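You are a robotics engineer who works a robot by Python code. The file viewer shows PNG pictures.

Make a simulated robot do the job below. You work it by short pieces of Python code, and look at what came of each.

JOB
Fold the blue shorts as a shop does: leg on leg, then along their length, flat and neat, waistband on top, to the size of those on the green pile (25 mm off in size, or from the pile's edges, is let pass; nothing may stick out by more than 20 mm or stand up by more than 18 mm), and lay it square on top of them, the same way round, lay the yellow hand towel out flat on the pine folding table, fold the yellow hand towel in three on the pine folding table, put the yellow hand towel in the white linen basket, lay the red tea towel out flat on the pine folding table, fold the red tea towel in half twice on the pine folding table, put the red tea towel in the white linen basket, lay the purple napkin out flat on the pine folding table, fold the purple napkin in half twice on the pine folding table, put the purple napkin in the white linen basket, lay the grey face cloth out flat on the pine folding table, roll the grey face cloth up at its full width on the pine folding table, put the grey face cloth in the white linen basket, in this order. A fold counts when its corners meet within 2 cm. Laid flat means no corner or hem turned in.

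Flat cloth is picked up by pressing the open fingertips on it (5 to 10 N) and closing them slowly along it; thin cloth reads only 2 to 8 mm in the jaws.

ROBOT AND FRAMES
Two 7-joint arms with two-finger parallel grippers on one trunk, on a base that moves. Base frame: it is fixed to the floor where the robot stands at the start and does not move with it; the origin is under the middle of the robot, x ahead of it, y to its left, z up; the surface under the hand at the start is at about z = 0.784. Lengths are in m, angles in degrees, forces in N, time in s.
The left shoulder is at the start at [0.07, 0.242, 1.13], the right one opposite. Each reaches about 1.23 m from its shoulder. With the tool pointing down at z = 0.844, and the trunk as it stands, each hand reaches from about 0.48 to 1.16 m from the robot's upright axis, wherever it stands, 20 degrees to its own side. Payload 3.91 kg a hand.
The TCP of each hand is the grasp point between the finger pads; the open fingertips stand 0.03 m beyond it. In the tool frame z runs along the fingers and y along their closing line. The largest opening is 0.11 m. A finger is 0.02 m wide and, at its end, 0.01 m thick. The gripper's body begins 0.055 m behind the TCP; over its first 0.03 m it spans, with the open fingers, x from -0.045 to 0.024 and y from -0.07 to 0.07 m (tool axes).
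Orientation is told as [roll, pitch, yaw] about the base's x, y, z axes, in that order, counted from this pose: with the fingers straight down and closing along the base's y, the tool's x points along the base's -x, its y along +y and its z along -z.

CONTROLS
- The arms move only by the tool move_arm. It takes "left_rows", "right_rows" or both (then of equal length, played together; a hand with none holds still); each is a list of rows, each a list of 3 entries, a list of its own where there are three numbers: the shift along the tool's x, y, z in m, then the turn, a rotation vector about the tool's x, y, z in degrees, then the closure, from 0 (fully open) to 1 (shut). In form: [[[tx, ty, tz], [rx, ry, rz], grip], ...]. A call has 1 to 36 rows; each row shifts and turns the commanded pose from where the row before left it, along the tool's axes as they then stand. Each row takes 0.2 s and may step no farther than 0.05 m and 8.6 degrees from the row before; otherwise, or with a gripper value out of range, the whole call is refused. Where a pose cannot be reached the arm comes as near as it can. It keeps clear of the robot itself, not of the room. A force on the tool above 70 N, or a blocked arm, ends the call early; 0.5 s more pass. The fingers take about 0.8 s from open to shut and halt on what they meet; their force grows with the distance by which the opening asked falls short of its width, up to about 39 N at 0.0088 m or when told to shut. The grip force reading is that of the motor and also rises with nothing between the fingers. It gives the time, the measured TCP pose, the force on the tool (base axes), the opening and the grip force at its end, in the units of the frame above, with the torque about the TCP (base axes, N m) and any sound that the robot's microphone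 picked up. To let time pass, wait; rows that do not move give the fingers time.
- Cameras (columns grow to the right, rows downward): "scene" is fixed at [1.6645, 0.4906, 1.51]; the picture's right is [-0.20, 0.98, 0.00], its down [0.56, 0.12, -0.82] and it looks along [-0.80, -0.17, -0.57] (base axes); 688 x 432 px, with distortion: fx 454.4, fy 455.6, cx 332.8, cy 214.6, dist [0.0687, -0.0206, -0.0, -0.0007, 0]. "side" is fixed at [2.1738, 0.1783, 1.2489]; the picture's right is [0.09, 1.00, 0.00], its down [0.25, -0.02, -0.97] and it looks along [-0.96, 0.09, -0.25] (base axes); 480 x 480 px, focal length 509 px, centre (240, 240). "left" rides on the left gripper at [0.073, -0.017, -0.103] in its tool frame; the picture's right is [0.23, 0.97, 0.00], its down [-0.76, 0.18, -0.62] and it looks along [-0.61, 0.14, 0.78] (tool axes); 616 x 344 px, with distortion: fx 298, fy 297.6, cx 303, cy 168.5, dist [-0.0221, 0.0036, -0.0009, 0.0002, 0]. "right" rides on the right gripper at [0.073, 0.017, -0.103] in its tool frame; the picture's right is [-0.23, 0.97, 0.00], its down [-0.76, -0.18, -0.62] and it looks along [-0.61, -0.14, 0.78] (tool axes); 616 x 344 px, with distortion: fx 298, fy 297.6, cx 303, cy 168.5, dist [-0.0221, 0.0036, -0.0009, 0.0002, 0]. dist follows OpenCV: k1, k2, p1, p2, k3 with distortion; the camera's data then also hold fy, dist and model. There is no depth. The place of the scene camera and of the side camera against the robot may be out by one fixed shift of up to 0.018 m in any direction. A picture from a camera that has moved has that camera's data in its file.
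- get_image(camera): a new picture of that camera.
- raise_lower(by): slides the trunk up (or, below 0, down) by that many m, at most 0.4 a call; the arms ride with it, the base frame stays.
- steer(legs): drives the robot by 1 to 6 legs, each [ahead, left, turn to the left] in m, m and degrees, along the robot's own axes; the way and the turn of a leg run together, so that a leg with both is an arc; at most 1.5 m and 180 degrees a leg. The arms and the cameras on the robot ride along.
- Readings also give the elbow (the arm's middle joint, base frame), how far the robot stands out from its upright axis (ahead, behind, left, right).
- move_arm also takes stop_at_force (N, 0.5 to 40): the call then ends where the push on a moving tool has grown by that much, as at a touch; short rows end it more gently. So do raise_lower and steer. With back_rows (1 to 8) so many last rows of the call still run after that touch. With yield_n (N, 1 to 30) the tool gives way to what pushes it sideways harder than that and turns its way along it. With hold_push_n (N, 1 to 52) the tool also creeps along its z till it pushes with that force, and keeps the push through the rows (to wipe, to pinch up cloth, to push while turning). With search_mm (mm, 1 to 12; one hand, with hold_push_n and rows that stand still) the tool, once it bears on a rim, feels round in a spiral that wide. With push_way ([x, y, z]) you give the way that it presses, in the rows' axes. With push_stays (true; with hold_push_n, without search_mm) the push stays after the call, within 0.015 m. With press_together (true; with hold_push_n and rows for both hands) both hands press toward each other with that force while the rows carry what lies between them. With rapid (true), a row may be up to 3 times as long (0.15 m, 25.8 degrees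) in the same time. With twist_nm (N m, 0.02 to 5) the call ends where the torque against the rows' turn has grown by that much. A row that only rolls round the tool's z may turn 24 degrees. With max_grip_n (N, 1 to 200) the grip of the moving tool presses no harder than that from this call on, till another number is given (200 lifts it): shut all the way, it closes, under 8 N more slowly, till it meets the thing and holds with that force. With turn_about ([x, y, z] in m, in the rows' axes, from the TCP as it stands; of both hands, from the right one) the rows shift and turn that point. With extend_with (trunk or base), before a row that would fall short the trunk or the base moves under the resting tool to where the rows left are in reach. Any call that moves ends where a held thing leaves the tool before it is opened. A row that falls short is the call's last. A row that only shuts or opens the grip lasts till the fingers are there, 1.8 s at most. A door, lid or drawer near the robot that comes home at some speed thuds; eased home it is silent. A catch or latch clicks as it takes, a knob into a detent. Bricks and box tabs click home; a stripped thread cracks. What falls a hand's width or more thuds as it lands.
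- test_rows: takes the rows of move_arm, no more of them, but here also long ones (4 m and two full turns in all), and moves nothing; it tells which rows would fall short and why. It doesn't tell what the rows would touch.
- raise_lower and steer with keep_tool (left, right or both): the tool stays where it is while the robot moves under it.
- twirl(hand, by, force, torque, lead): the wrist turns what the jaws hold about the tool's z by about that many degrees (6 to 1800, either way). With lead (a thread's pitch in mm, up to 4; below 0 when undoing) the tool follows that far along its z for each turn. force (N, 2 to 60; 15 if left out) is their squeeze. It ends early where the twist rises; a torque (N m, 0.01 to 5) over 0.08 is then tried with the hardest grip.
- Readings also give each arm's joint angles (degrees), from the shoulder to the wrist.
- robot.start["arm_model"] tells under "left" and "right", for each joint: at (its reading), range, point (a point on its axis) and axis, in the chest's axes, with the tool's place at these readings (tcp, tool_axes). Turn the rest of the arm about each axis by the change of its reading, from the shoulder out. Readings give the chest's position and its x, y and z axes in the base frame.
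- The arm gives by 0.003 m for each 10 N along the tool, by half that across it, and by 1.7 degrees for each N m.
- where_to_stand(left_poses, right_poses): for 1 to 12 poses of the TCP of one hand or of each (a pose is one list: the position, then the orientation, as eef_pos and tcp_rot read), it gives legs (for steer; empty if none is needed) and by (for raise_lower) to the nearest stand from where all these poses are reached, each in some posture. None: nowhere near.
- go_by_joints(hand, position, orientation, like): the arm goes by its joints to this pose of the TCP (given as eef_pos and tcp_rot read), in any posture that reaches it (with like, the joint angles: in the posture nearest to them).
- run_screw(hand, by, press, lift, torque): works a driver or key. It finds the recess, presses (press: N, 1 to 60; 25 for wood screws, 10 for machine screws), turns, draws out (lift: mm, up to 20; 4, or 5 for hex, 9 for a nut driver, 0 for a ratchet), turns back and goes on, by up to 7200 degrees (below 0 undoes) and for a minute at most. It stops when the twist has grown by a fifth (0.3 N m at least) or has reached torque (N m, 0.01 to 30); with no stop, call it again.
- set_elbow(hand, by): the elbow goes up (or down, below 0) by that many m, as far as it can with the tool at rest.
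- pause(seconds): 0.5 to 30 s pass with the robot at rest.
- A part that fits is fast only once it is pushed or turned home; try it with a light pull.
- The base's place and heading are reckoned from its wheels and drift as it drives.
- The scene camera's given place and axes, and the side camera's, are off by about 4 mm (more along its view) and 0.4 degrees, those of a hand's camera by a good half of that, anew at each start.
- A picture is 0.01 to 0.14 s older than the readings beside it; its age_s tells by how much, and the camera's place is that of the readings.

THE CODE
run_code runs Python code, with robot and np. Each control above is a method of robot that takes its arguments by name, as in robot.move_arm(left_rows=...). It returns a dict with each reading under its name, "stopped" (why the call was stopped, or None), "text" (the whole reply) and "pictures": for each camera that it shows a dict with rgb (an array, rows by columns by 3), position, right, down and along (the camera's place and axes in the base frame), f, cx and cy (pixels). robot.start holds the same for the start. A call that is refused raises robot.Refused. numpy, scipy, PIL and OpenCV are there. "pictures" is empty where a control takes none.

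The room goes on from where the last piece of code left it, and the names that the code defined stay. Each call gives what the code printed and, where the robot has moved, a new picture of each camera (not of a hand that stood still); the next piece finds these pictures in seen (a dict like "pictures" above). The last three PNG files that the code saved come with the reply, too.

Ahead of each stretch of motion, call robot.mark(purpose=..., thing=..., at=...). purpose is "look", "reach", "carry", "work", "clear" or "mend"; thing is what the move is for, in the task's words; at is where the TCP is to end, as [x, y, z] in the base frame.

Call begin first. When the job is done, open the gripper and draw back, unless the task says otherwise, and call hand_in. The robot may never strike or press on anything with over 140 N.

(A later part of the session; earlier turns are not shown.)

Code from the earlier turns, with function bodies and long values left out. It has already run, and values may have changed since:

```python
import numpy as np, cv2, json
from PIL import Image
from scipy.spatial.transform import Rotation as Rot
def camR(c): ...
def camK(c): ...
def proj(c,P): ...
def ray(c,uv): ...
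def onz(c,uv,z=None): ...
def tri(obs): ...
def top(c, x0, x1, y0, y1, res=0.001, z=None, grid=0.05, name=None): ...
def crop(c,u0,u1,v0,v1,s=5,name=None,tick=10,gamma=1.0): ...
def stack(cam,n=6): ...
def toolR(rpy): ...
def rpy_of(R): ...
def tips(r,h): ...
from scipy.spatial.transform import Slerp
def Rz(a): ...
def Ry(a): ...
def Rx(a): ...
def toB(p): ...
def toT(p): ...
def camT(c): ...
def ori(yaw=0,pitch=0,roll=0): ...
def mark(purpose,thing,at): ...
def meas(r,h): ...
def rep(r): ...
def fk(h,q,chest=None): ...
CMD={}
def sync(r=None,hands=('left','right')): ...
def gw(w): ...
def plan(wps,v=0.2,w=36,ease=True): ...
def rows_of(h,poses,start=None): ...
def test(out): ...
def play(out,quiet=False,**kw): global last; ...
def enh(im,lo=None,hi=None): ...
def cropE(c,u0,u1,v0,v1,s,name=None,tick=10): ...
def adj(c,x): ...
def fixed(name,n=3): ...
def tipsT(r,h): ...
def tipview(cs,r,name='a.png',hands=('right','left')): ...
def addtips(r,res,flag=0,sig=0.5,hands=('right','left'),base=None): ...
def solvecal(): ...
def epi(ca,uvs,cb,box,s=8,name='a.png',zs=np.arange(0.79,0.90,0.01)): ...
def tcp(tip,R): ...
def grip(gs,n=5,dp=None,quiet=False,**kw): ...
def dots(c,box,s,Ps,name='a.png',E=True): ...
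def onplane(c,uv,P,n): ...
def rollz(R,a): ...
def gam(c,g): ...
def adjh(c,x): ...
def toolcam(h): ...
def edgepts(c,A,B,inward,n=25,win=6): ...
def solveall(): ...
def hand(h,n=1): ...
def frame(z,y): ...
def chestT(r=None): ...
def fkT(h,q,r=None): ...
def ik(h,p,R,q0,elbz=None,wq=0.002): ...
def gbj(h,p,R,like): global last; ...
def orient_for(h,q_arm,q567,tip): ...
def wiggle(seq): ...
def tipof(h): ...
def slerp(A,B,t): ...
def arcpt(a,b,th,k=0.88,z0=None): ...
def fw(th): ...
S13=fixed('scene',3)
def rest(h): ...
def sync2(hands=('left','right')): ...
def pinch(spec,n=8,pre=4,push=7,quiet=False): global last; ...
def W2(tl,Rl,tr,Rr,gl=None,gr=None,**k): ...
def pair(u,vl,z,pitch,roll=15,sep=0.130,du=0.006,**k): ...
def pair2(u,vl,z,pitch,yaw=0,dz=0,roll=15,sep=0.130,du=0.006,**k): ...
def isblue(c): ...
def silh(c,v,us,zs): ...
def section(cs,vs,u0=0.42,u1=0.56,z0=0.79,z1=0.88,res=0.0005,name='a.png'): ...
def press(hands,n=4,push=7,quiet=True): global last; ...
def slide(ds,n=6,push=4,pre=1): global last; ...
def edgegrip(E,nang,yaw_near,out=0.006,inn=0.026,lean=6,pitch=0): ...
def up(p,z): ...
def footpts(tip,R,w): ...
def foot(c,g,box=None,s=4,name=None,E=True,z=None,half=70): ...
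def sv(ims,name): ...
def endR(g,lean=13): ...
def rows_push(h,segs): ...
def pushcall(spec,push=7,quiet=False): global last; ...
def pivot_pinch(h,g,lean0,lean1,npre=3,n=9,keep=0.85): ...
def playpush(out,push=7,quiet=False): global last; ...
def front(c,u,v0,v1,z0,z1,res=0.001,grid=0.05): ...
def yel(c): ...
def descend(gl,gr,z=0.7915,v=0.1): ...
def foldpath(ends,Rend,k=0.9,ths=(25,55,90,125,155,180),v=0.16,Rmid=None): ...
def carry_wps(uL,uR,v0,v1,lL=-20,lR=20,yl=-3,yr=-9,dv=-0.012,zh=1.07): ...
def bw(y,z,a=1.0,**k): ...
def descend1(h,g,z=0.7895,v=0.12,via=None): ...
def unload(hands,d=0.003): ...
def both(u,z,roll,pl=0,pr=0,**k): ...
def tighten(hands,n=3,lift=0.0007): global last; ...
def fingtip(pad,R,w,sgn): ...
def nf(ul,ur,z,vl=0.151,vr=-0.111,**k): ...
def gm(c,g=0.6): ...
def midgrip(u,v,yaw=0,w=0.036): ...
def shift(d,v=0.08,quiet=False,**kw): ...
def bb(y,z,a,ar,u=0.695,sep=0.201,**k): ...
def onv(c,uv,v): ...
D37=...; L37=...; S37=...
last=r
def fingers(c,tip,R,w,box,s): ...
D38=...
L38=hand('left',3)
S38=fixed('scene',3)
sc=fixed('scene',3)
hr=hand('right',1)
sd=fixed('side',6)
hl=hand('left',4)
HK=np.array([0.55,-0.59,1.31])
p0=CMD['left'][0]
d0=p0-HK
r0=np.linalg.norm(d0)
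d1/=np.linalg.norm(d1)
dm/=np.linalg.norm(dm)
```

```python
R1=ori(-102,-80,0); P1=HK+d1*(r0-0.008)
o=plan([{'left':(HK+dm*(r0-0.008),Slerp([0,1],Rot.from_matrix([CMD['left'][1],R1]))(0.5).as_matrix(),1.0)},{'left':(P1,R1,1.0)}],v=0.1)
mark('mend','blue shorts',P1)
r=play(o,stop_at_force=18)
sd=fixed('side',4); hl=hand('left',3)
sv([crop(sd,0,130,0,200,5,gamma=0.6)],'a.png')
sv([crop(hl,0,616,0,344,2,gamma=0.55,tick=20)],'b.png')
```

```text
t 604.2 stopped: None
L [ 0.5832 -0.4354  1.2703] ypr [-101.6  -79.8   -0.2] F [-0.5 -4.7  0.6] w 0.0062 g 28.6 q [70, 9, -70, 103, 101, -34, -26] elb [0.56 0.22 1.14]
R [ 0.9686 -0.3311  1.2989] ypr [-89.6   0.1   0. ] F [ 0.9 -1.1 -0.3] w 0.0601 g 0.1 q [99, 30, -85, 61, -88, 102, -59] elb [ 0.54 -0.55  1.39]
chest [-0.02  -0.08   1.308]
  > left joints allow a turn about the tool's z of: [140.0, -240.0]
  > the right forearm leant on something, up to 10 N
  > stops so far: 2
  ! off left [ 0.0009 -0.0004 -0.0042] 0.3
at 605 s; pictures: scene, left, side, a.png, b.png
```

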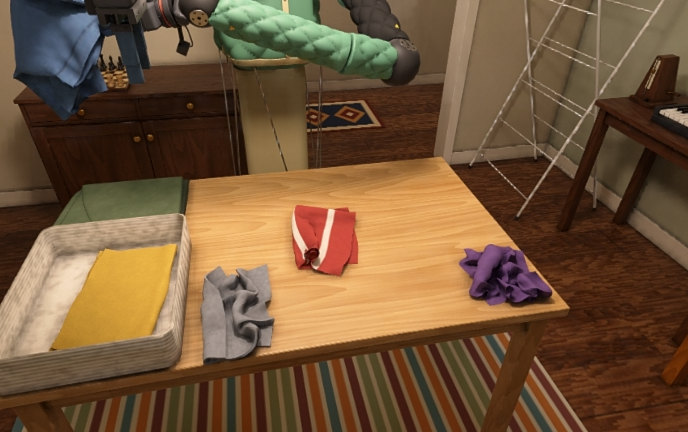

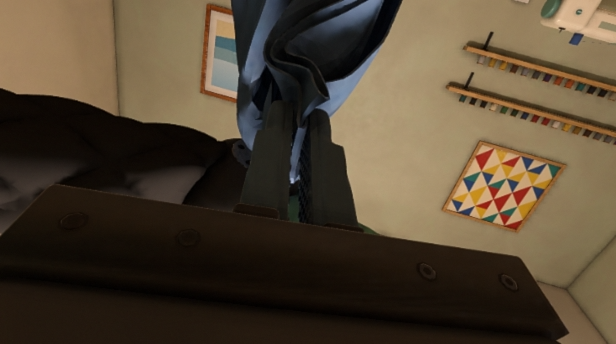

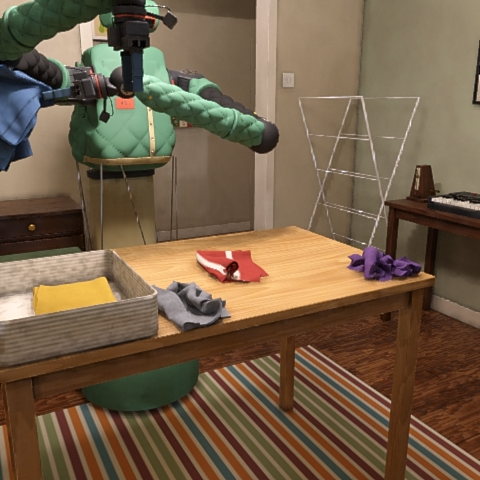

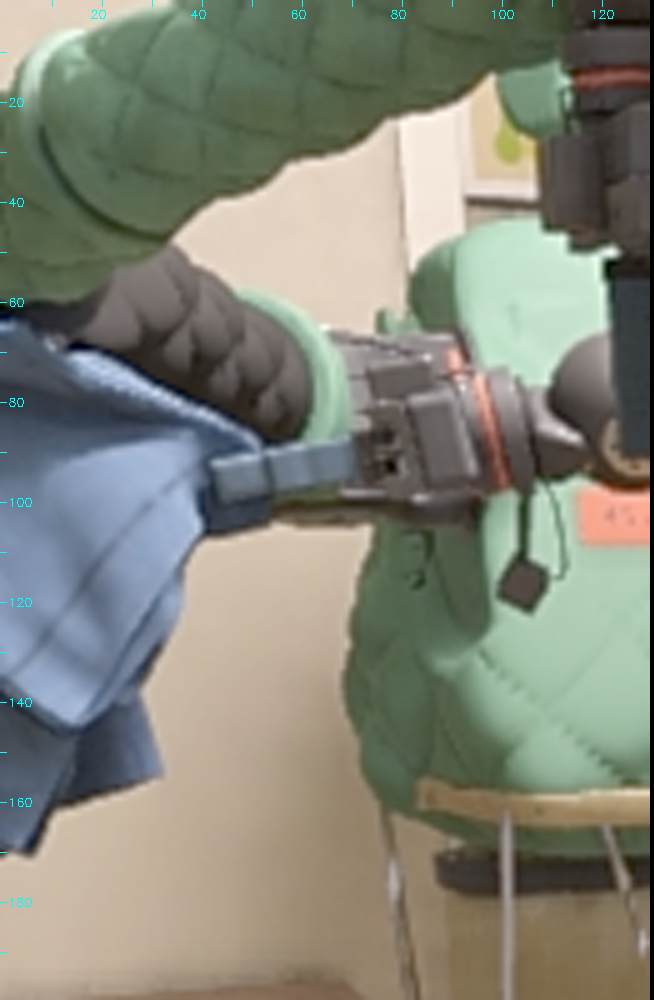

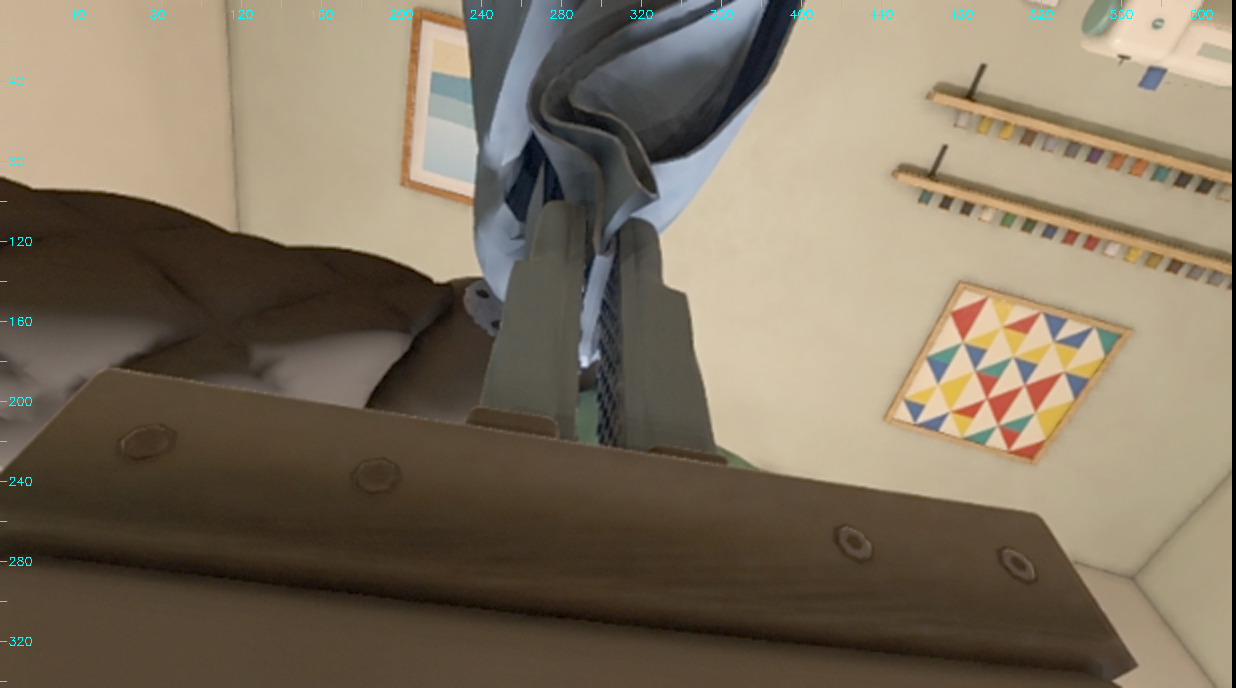

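```python
P2=CMD['left'][0]+np.array([0.2,0.97,0.0])*0.08
o=plan([{'left':(P2,None,1.0)}],v=0.025)
mark('mend','blue shorts',P2)
r=play(o,stop_at_force=22)
sd=fixed('side',4); hl=hand('left',3)
sv([crop(sd,0,130,0,200,5,gamma=0.6),crop(hl,150,450,0,260,3,gamma=0.55,tick=20)],'a.png')
```

```text
t 609.0 stopped: None
L [ 0.6008 -0.3563  1.2719] ypr [-102.2  -79.7    0.3] F [-0.3 -0.1 -2.5] w 0.0061 g 28.7 q [68, 16, -66, 107, 106, -38, -30] elb [0.55 0.29 1.12]
R [ 0.9687 -0.3313  1.2987] ypr [-89.6   0.2   0. ] F [-1.   0.9  0. ] w 0.0601 g 0.0 q [99, 30, -85, 61, -88, 102, -59] elb [ 0.54 -0.55  1.38]
chest [-0.02  -0.078  1.308]
  > left joints allow a turn about the tool's z of: [140.0, -240.0]
  > the right forearm leant on something, up to 18 N
  > stops so far: 2
  ! off left [ 0.0026  0.0011 -0.0026] 0.3
at 612 s; pictures: scene, left, side, a.png
```

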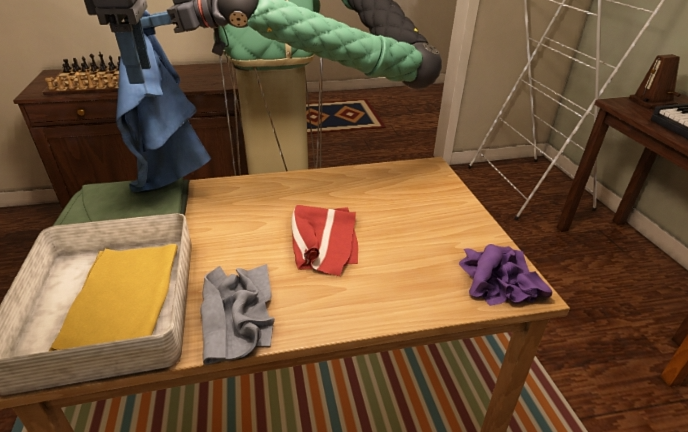

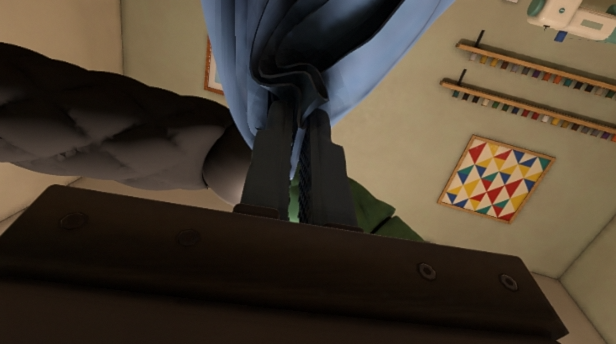

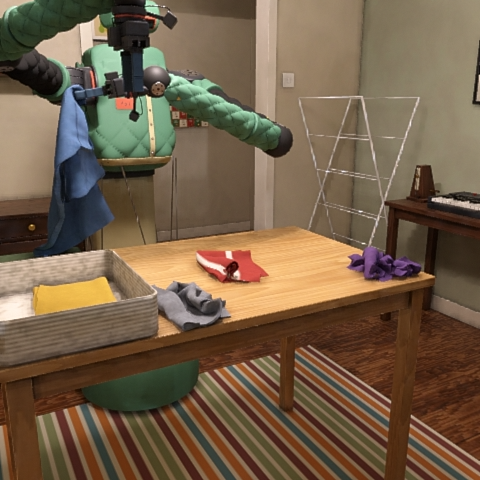

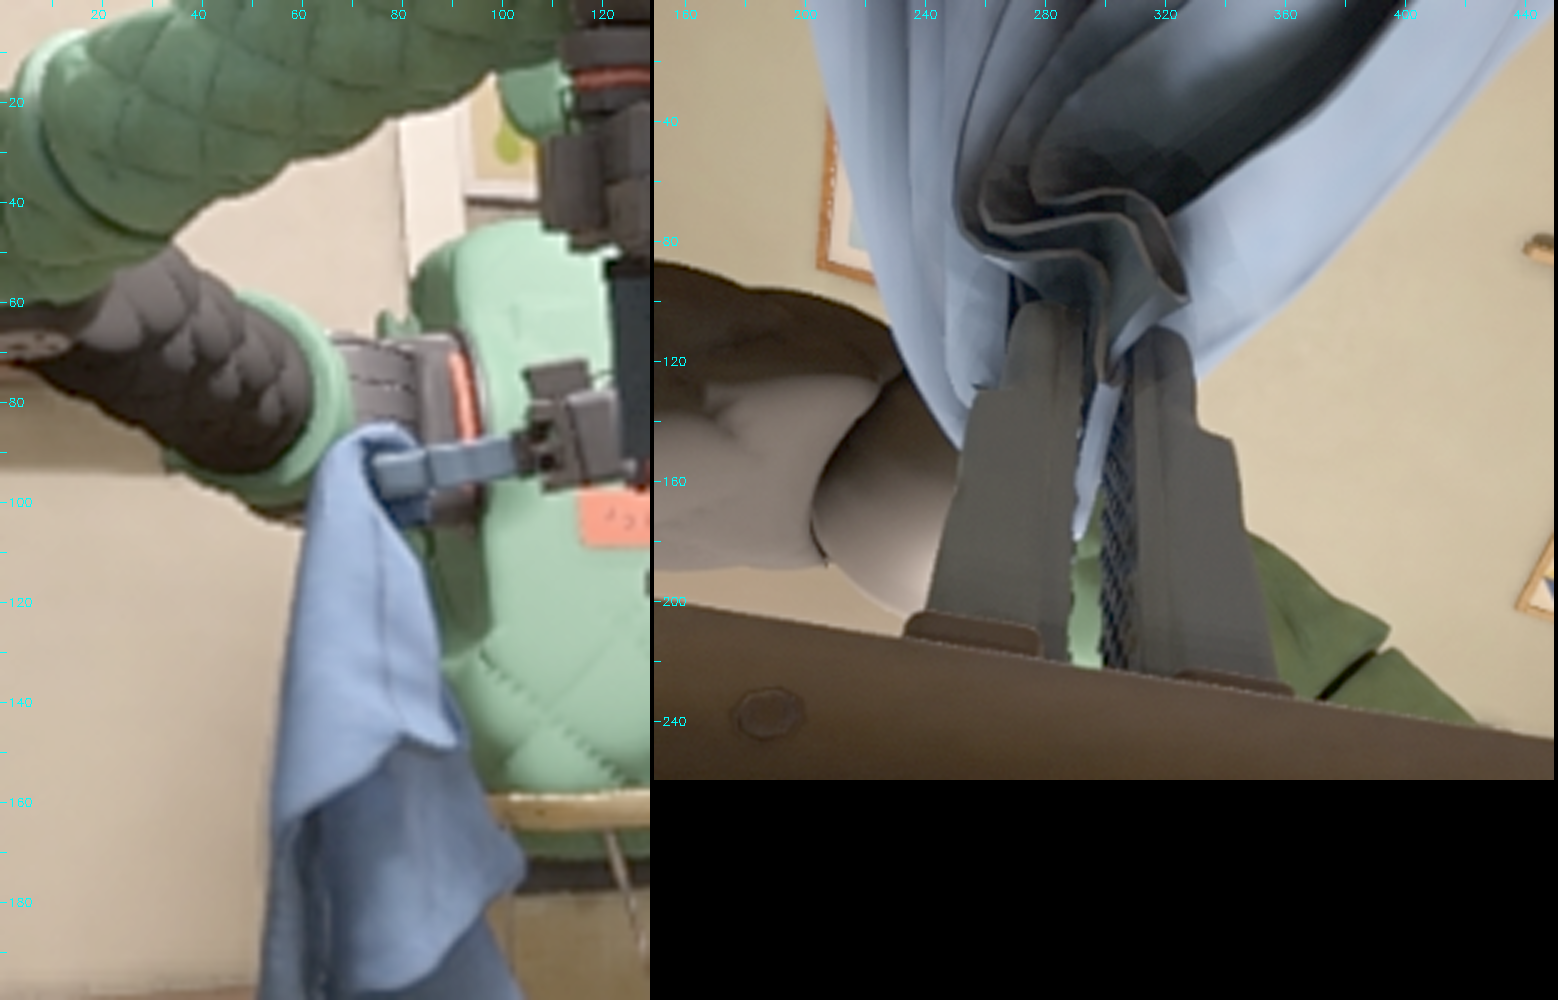

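```python
sc=fixed('scene',6); sd=fixed('side',6); hr=hand('right',2)
sv([cropE(sc,90,230,0,220,5),cropE(sd,20,140,70,280,5)],'a.png')
sv([crop(hr,0,616,0,344,2,gamma=0.7,tick=20)],'b.png')
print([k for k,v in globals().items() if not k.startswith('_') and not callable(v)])
```

```text
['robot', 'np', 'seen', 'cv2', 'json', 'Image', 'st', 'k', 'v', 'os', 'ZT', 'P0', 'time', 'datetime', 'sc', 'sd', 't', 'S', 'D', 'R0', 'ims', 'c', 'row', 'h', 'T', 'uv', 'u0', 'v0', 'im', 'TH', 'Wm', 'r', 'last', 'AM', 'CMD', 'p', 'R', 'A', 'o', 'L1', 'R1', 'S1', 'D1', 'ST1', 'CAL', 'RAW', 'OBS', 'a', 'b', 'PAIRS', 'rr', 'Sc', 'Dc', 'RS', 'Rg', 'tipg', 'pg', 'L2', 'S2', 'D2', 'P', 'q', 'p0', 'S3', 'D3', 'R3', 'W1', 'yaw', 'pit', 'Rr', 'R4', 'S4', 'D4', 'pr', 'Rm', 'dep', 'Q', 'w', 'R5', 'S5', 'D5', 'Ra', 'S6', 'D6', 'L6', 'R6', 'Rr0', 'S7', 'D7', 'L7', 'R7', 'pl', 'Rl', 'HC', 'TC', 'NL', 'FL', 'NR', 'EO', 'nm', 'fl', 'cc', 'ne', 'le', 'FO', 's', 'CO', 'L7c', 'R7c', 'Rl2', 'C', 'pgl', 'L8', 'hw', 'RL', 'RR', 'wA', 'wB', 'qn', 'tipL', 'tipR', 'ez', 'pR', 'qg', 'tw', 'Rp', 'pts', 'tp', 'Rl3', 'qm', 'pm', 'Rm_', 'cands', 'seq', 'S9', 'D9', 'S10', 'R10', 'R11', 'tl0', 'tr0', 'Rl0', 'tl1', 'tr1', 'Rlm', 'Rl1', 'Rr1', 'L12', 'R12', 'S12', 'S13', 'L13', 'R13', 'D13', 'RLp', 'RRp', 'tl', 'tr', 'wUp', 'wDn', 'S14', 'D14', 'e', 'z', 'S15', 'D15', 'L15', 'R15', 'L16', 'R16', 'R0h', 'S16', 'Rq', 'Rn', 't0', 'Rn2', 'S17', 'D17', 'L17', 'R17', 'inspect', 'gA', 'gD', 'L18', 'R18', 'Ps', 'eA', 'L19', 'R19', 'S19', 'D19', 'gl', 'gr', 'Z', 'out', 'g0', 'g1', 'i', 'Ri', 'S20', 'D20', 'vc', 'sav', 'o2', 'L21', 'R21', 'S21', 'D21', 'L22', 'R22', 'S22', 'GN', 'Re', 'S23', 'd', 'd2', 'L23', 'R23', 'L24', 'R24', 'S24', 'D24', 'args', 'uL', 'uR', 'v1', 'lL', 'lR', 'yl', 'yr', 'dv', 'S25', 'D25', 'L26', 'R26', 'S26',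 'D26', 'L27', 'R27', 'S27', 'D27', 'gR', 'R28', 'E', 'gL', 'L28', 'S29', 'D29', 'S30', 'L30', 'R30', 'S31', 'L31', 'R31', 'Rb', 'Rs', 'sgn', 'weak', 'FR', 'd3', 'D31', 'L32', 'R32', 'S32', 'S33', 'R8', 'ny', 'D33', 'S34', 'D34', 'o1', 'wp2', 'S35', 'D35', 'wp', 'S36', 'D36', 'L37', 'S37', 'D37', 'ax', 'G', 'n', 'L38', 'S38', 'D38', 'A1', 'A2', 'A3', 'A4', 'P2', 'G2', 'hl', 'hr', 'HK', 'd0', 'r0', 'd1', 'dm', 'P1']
at 613 s; pictures: a.png, b.png
```

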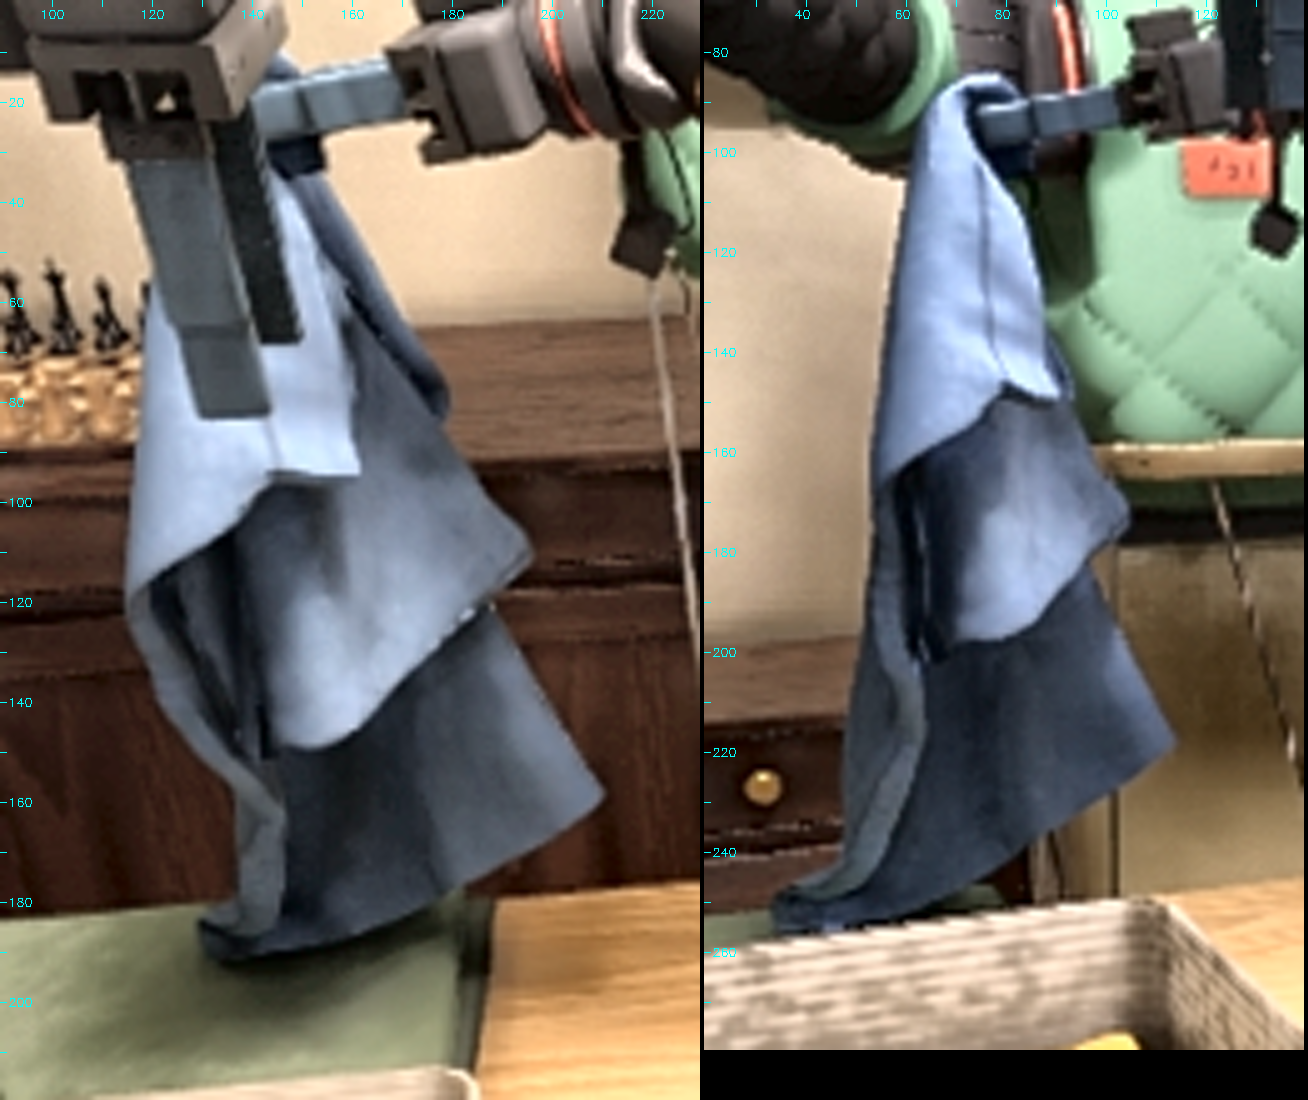

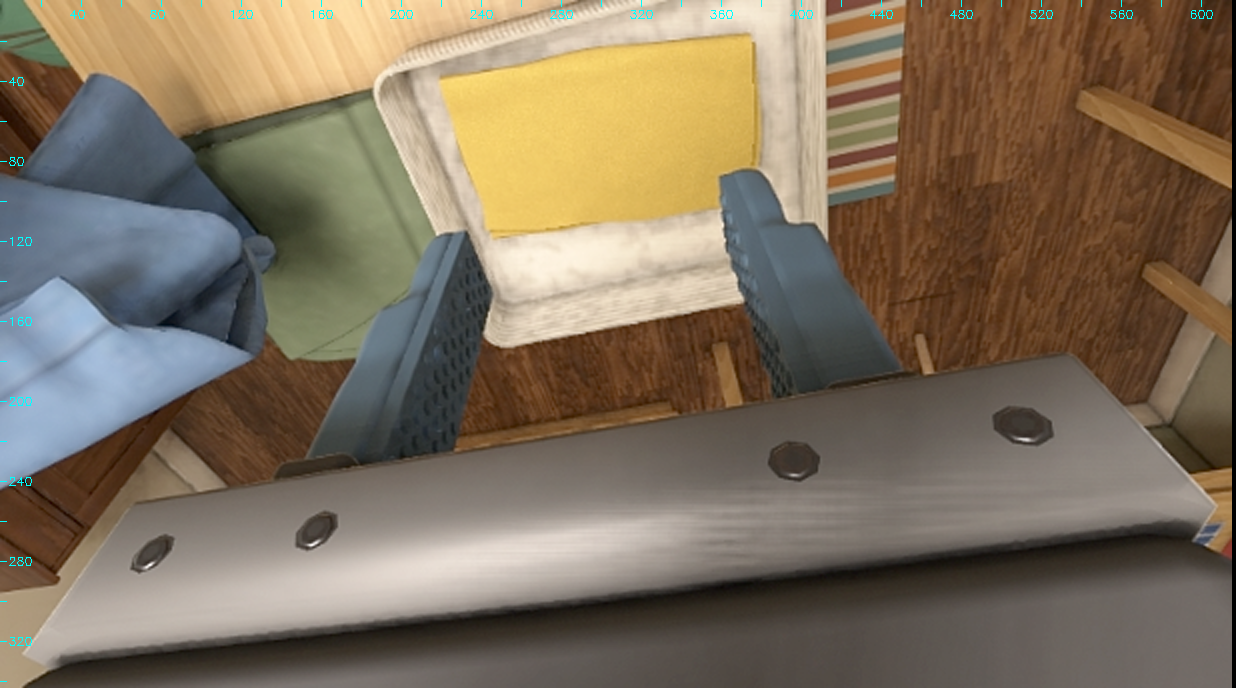

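```python
hl=hand('left',3)
for nm,obs in dict(
 wc=[(sc,(161.5,94)),(sd,(90,149)),(hr,(31,138))],
 wseam=[(sc,(144,95)),(sd,(79.5,146.5))],
 wc2=[(sc,(179,82)),(sd,(93,149))],
 bend=[(sc,(115,118)),(sd,(54,166)),(hr,(127,176))],
 m1=[(sc,(196,110)),(sd,(104,173))],
 m2=[(sc,(146,149)),(sd,(71,198)),(hr,(120,122))],
 m3=[(sc,(142,151)),(sd,(66,202))],
 l1=[(sc,(210,159)),(sd,(113,219)),(hr,(47,36))],
 l2=[(sc,(130,187)),(sd,(34,252)),(hr,(135,125))]).items():
    P,e=tri([(c,np.array(uv,float)) for c,uv in obs]); print(nm,P.round(3),e,'dist',np.linalg.norm(P-tipof('left')).round(3))
sv([cropE(hl,150,500,0,200,4,tick=20)],'a.png')
sv([cropE(hr,0,160,20,260,5,tick=10)],'b.png')
```

```text
wc [ 0.655 -0.366  1.127] [[-0.9, 0.6], [0.3, -0.2], [-1.8, -0.4]] dist 0.157
wseam [ 0.675 -0.397  1.135] [[-0.2, -0.2], [0.1, 0.1]] dist 0.158
wc2 [ 0.546 -0.337  1.117] [[0.0, 0.0], [-0.0, -0.0]] dist 0.167
bend [ 0.692 -0.465  1.09 ] [[-0.4, 1.2], [0.8, -0.2], [-1.2, 1.4]] dist 0.22
m1 [ 0.548 -0.31   1.045] [[-0.3, -0.3], [0.3, 0.3]] dist 0.241
m2 [ 0.66  -0.425  0.997] [[0.2, 0.3], [0.7, 0.2], [0.0, 1.6]] dist 0.283
m3 [ 0.645 -0.439  0.986] [[0.2, 0.2], [-0.2, -0.1]] dist 0.293
l1 [ 0.567 -0.295  0.909] [[-0.3, 0.7], [0.6, -0.2], [-0.7, 0.9]] dist 0.373
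l2 [ 0.547 -0.518  0.828] [[1.5, 1.7], [2.8, 0.4], [0.2, 5.6]] dist 0.463
at 613 s; pictures: a.png, b.png
```

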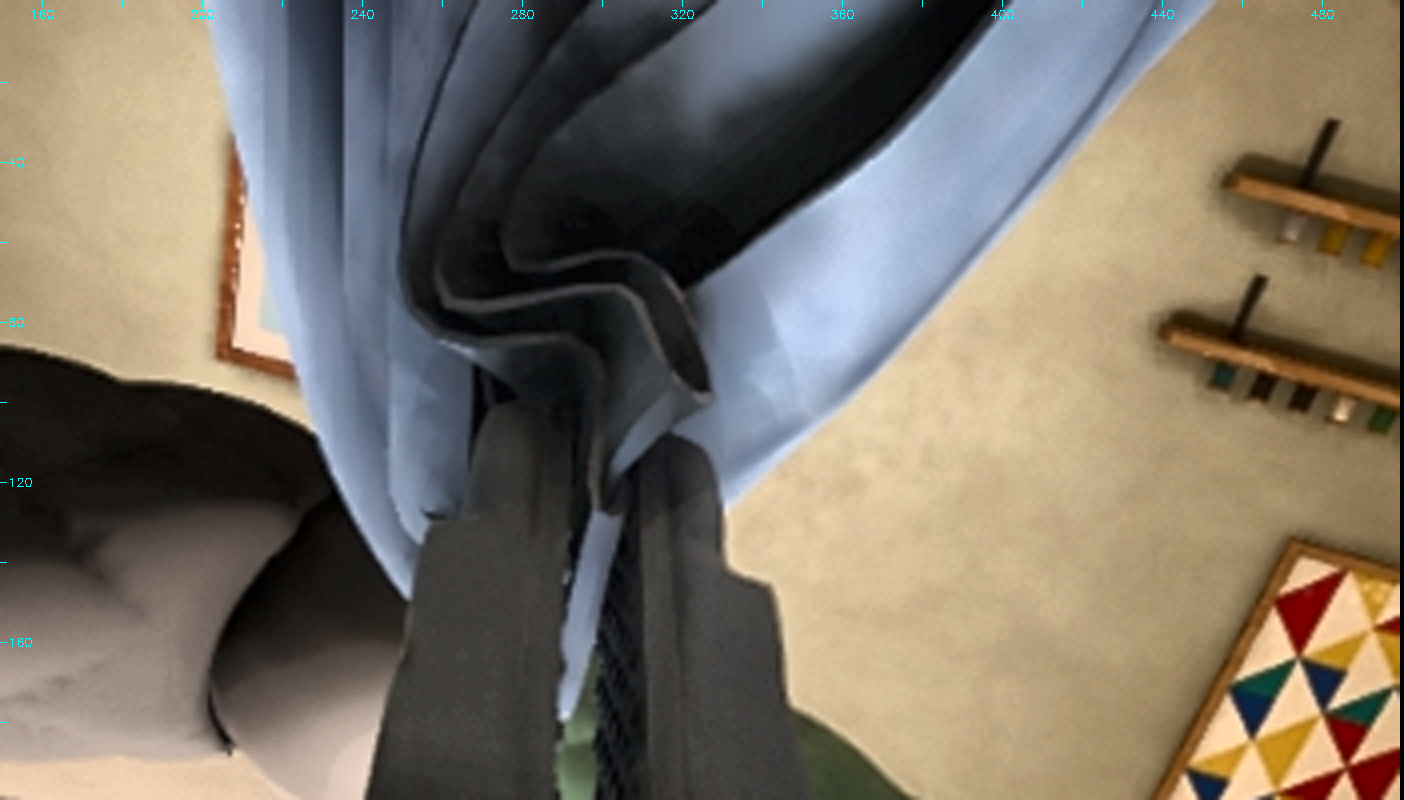

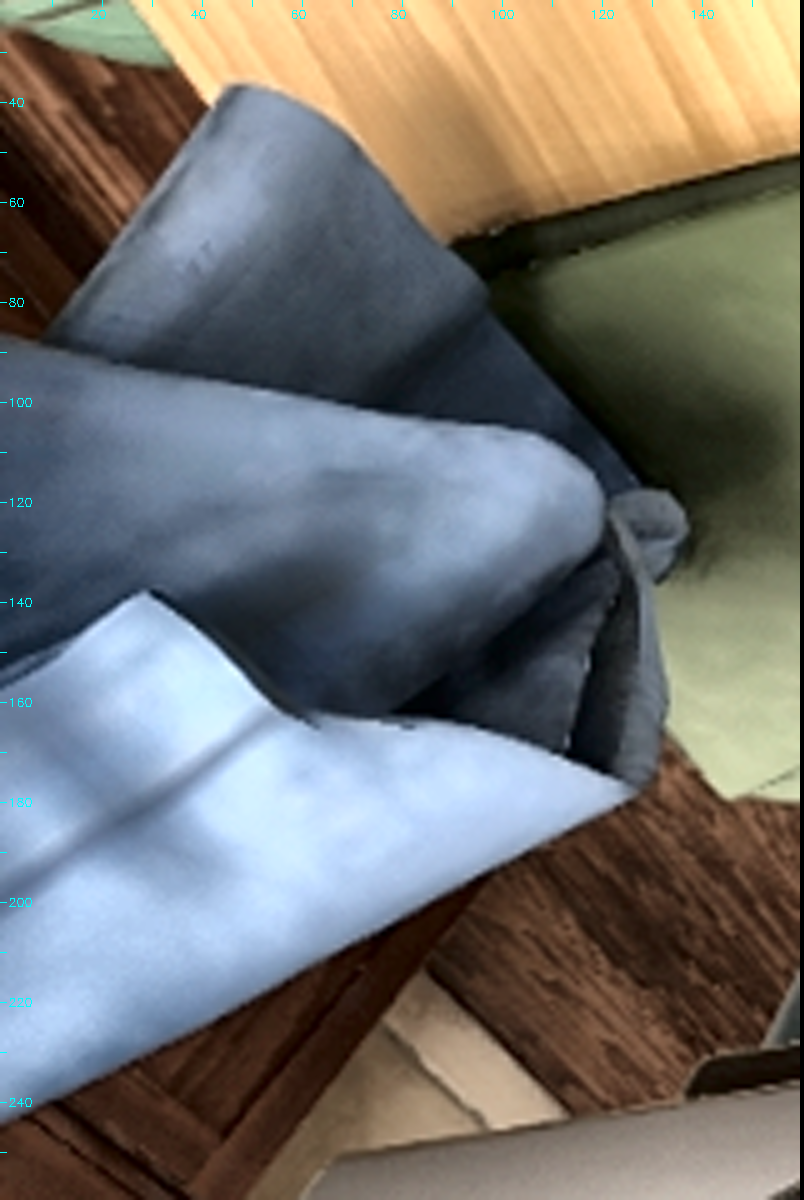

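```python
sv([crop(L37,0,616,0,344,1,gamma=0.6,tick=0),crop(L38,0,616,0,344,1,gamma=0.6,tick=0)],'a.png')
sv([cropE(S37,0,160,0,200,4),cropE(S38,0,160,0,200,4)],'b.png')
sv([cropE(D37,0,120,20,260,4),cropE(D38,0,120,20,260,4)],'c.png')
```

```text
at 613 s; pictures: a.png, b.png, c.png
```

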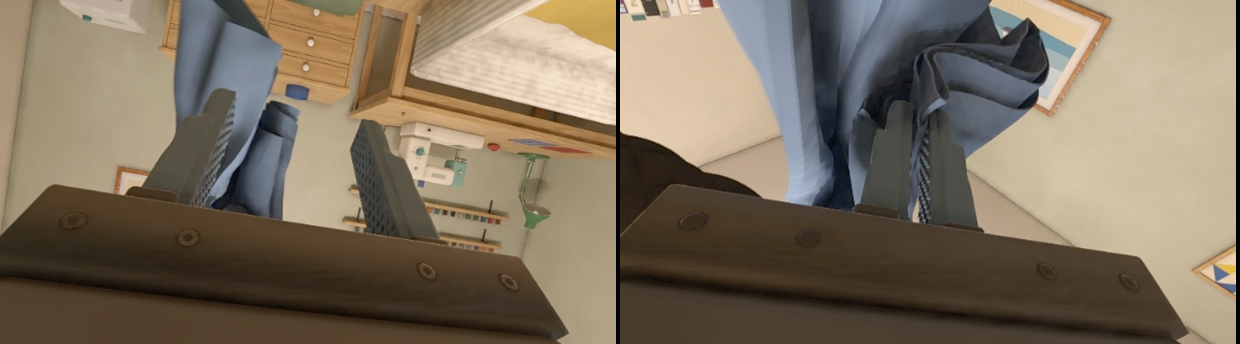

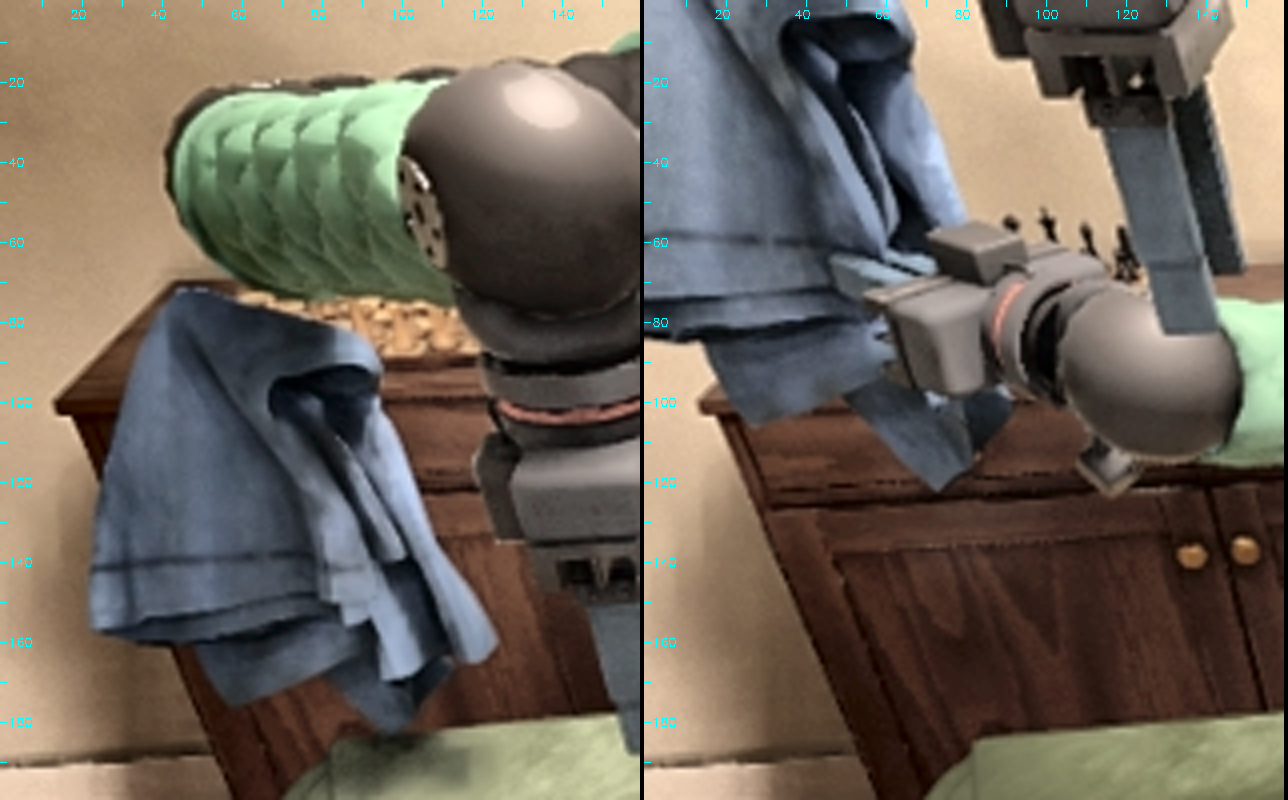

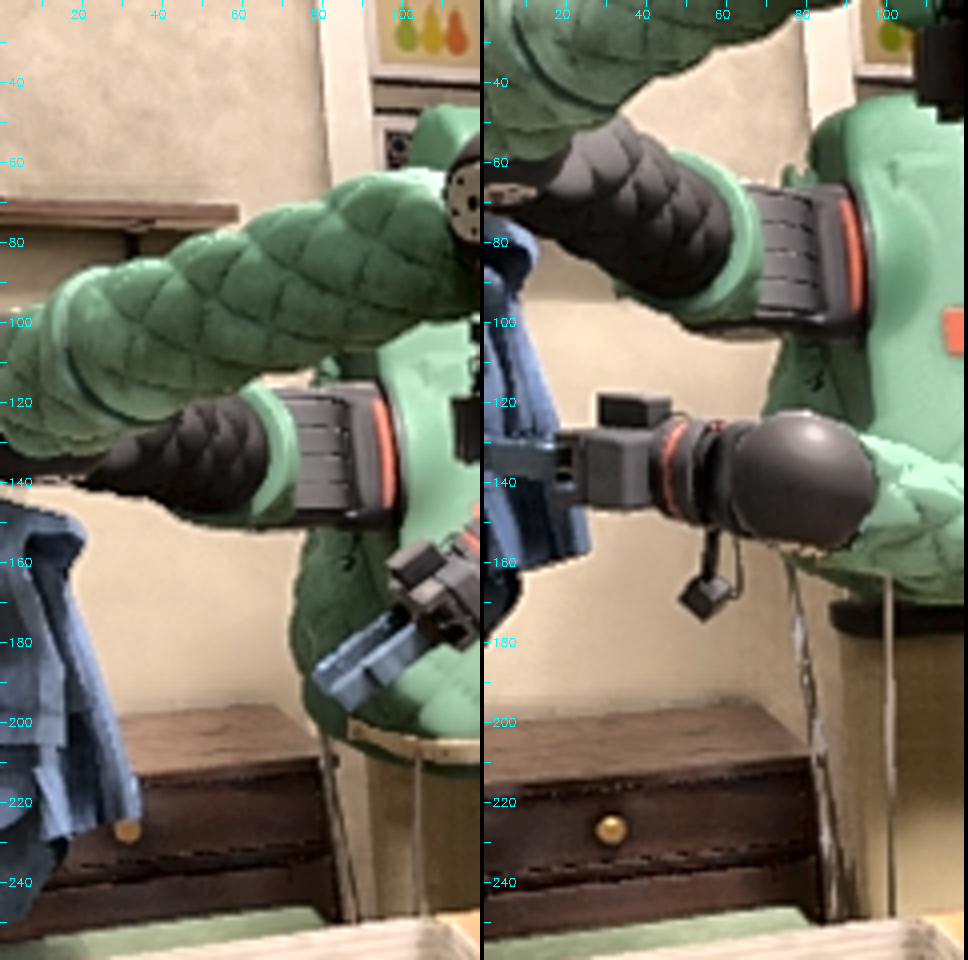

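```python
names=['S1','S3','S5','S7','S9','S10','S12','S13','S14','S15','S16','S17']
ims=[]
for n_ in names:
    im=np.ascontiguousarray(globals()[n_]['rgb'][60:400,20:520]).copy(); cv2.putText(im,n_,(5,20),0,0.7,(255,255,0),2); ims.append(im)
Image.fromarray(np.concatenate([np.concatenate(ims[i:i+3],1) for i in range(0,12,3)],0)).save('a.png')
import subprocess
print(subprocess.run('ls -lt | head -30',shell=True,capture_output=True,text=True).stdout)
```

```text
total 4632
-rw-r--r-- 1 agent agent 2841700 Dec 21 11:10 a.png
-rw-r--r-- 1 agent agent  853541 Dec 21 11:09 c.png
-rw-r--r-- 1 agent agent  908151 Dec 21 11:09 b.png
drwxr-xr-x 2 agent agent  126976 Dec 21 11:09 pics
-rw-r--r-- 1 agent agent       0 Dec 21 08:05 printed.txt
-rw-r--r-- 1 agent agent     108 Jan  1  1970 now.json
at 613 s; pictures: a.png
```

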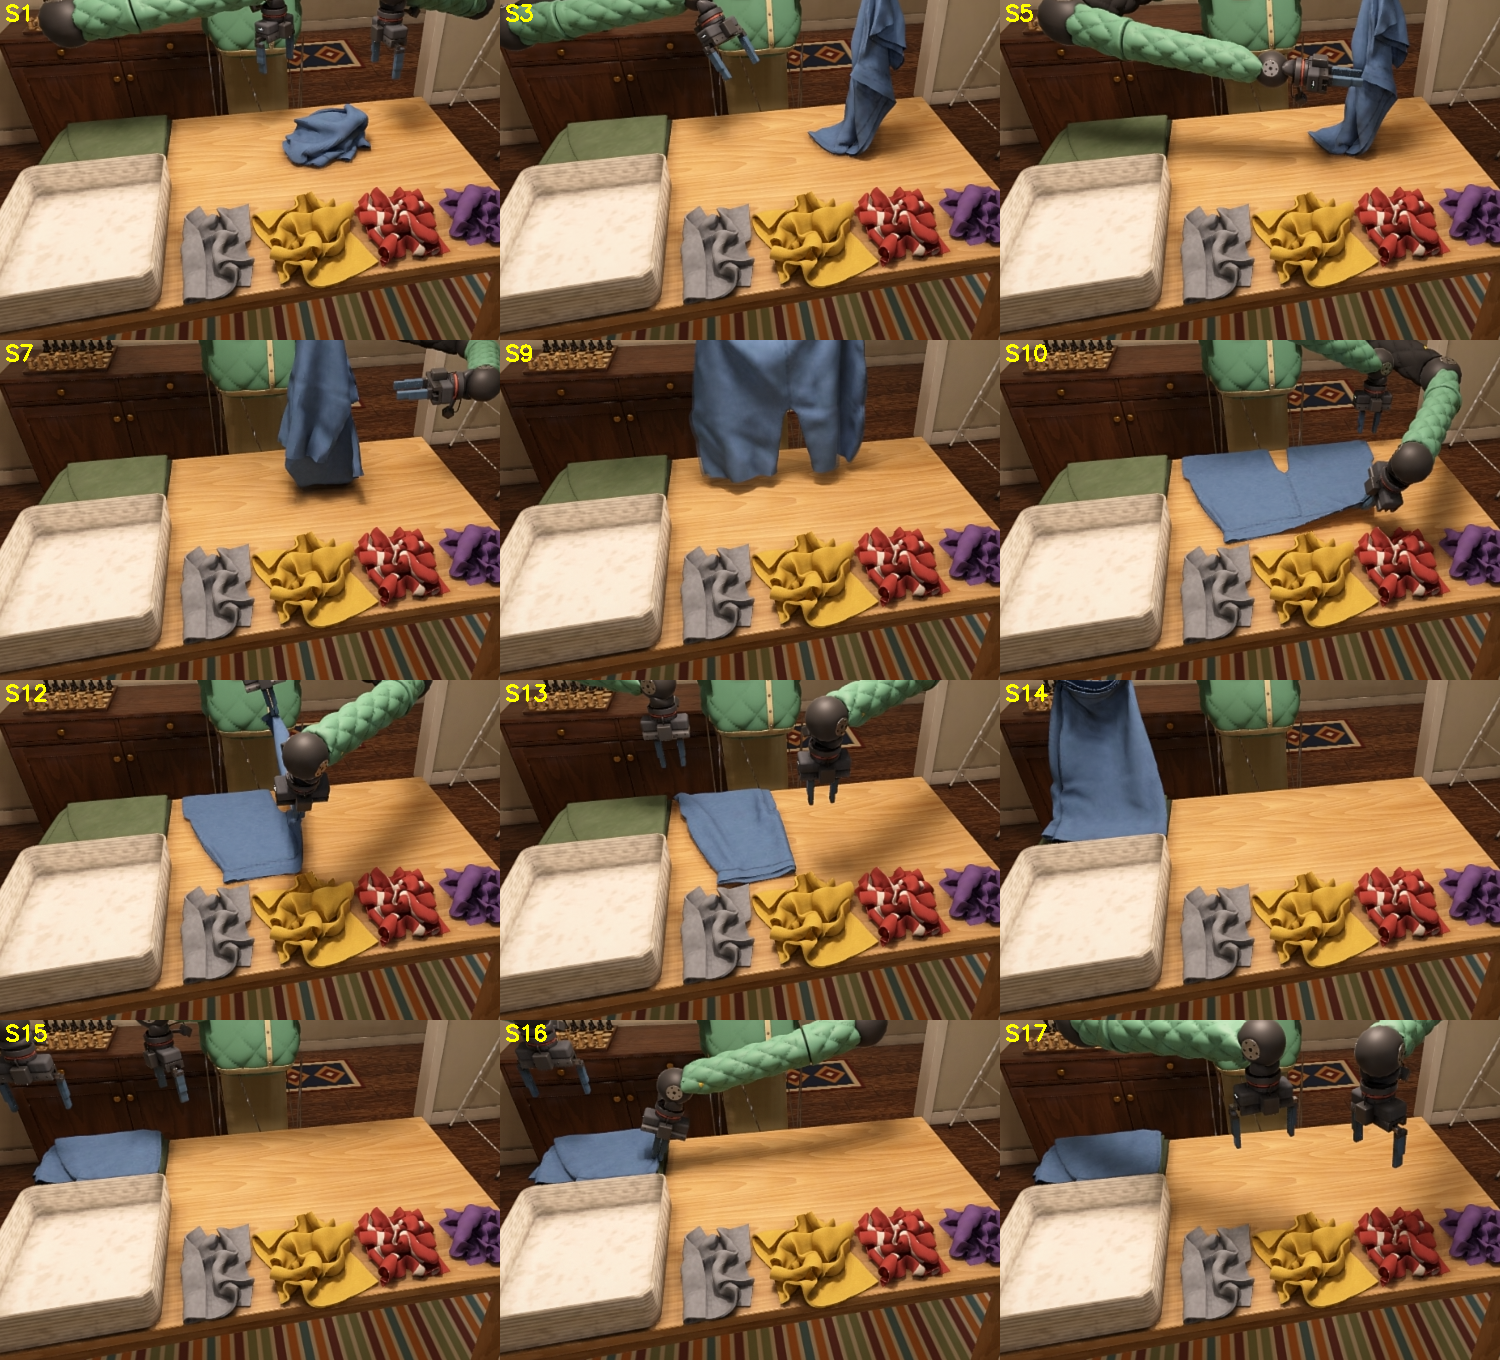

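```python
def safe(c):
    return c if 'T' in c or True else c
sv([enh(top(S13,0.40,0.95,-0.45,0.1,0.001,grid=0)),enh(top(hr,0.40,0.80,-0.75,-0.30,0.0007,z=0.81,grid=0))],'a.png')
ims=[crop(globals()[k],0,616,0,344,1,gamma=0.7,tick=0) for k in('L13','R13','L15','R15','L16','R16')]
Image.fromarray(np.concatenate([np.concatenate(ims[i:i+2],1) for i in range(0,6,2)],0)).save('b.png')
sv([cropE(hl,240,400,0,140,8,tick=20)],'c.png')
```

```text
at 613 s; pictures: a.png, b.png, c.png
```

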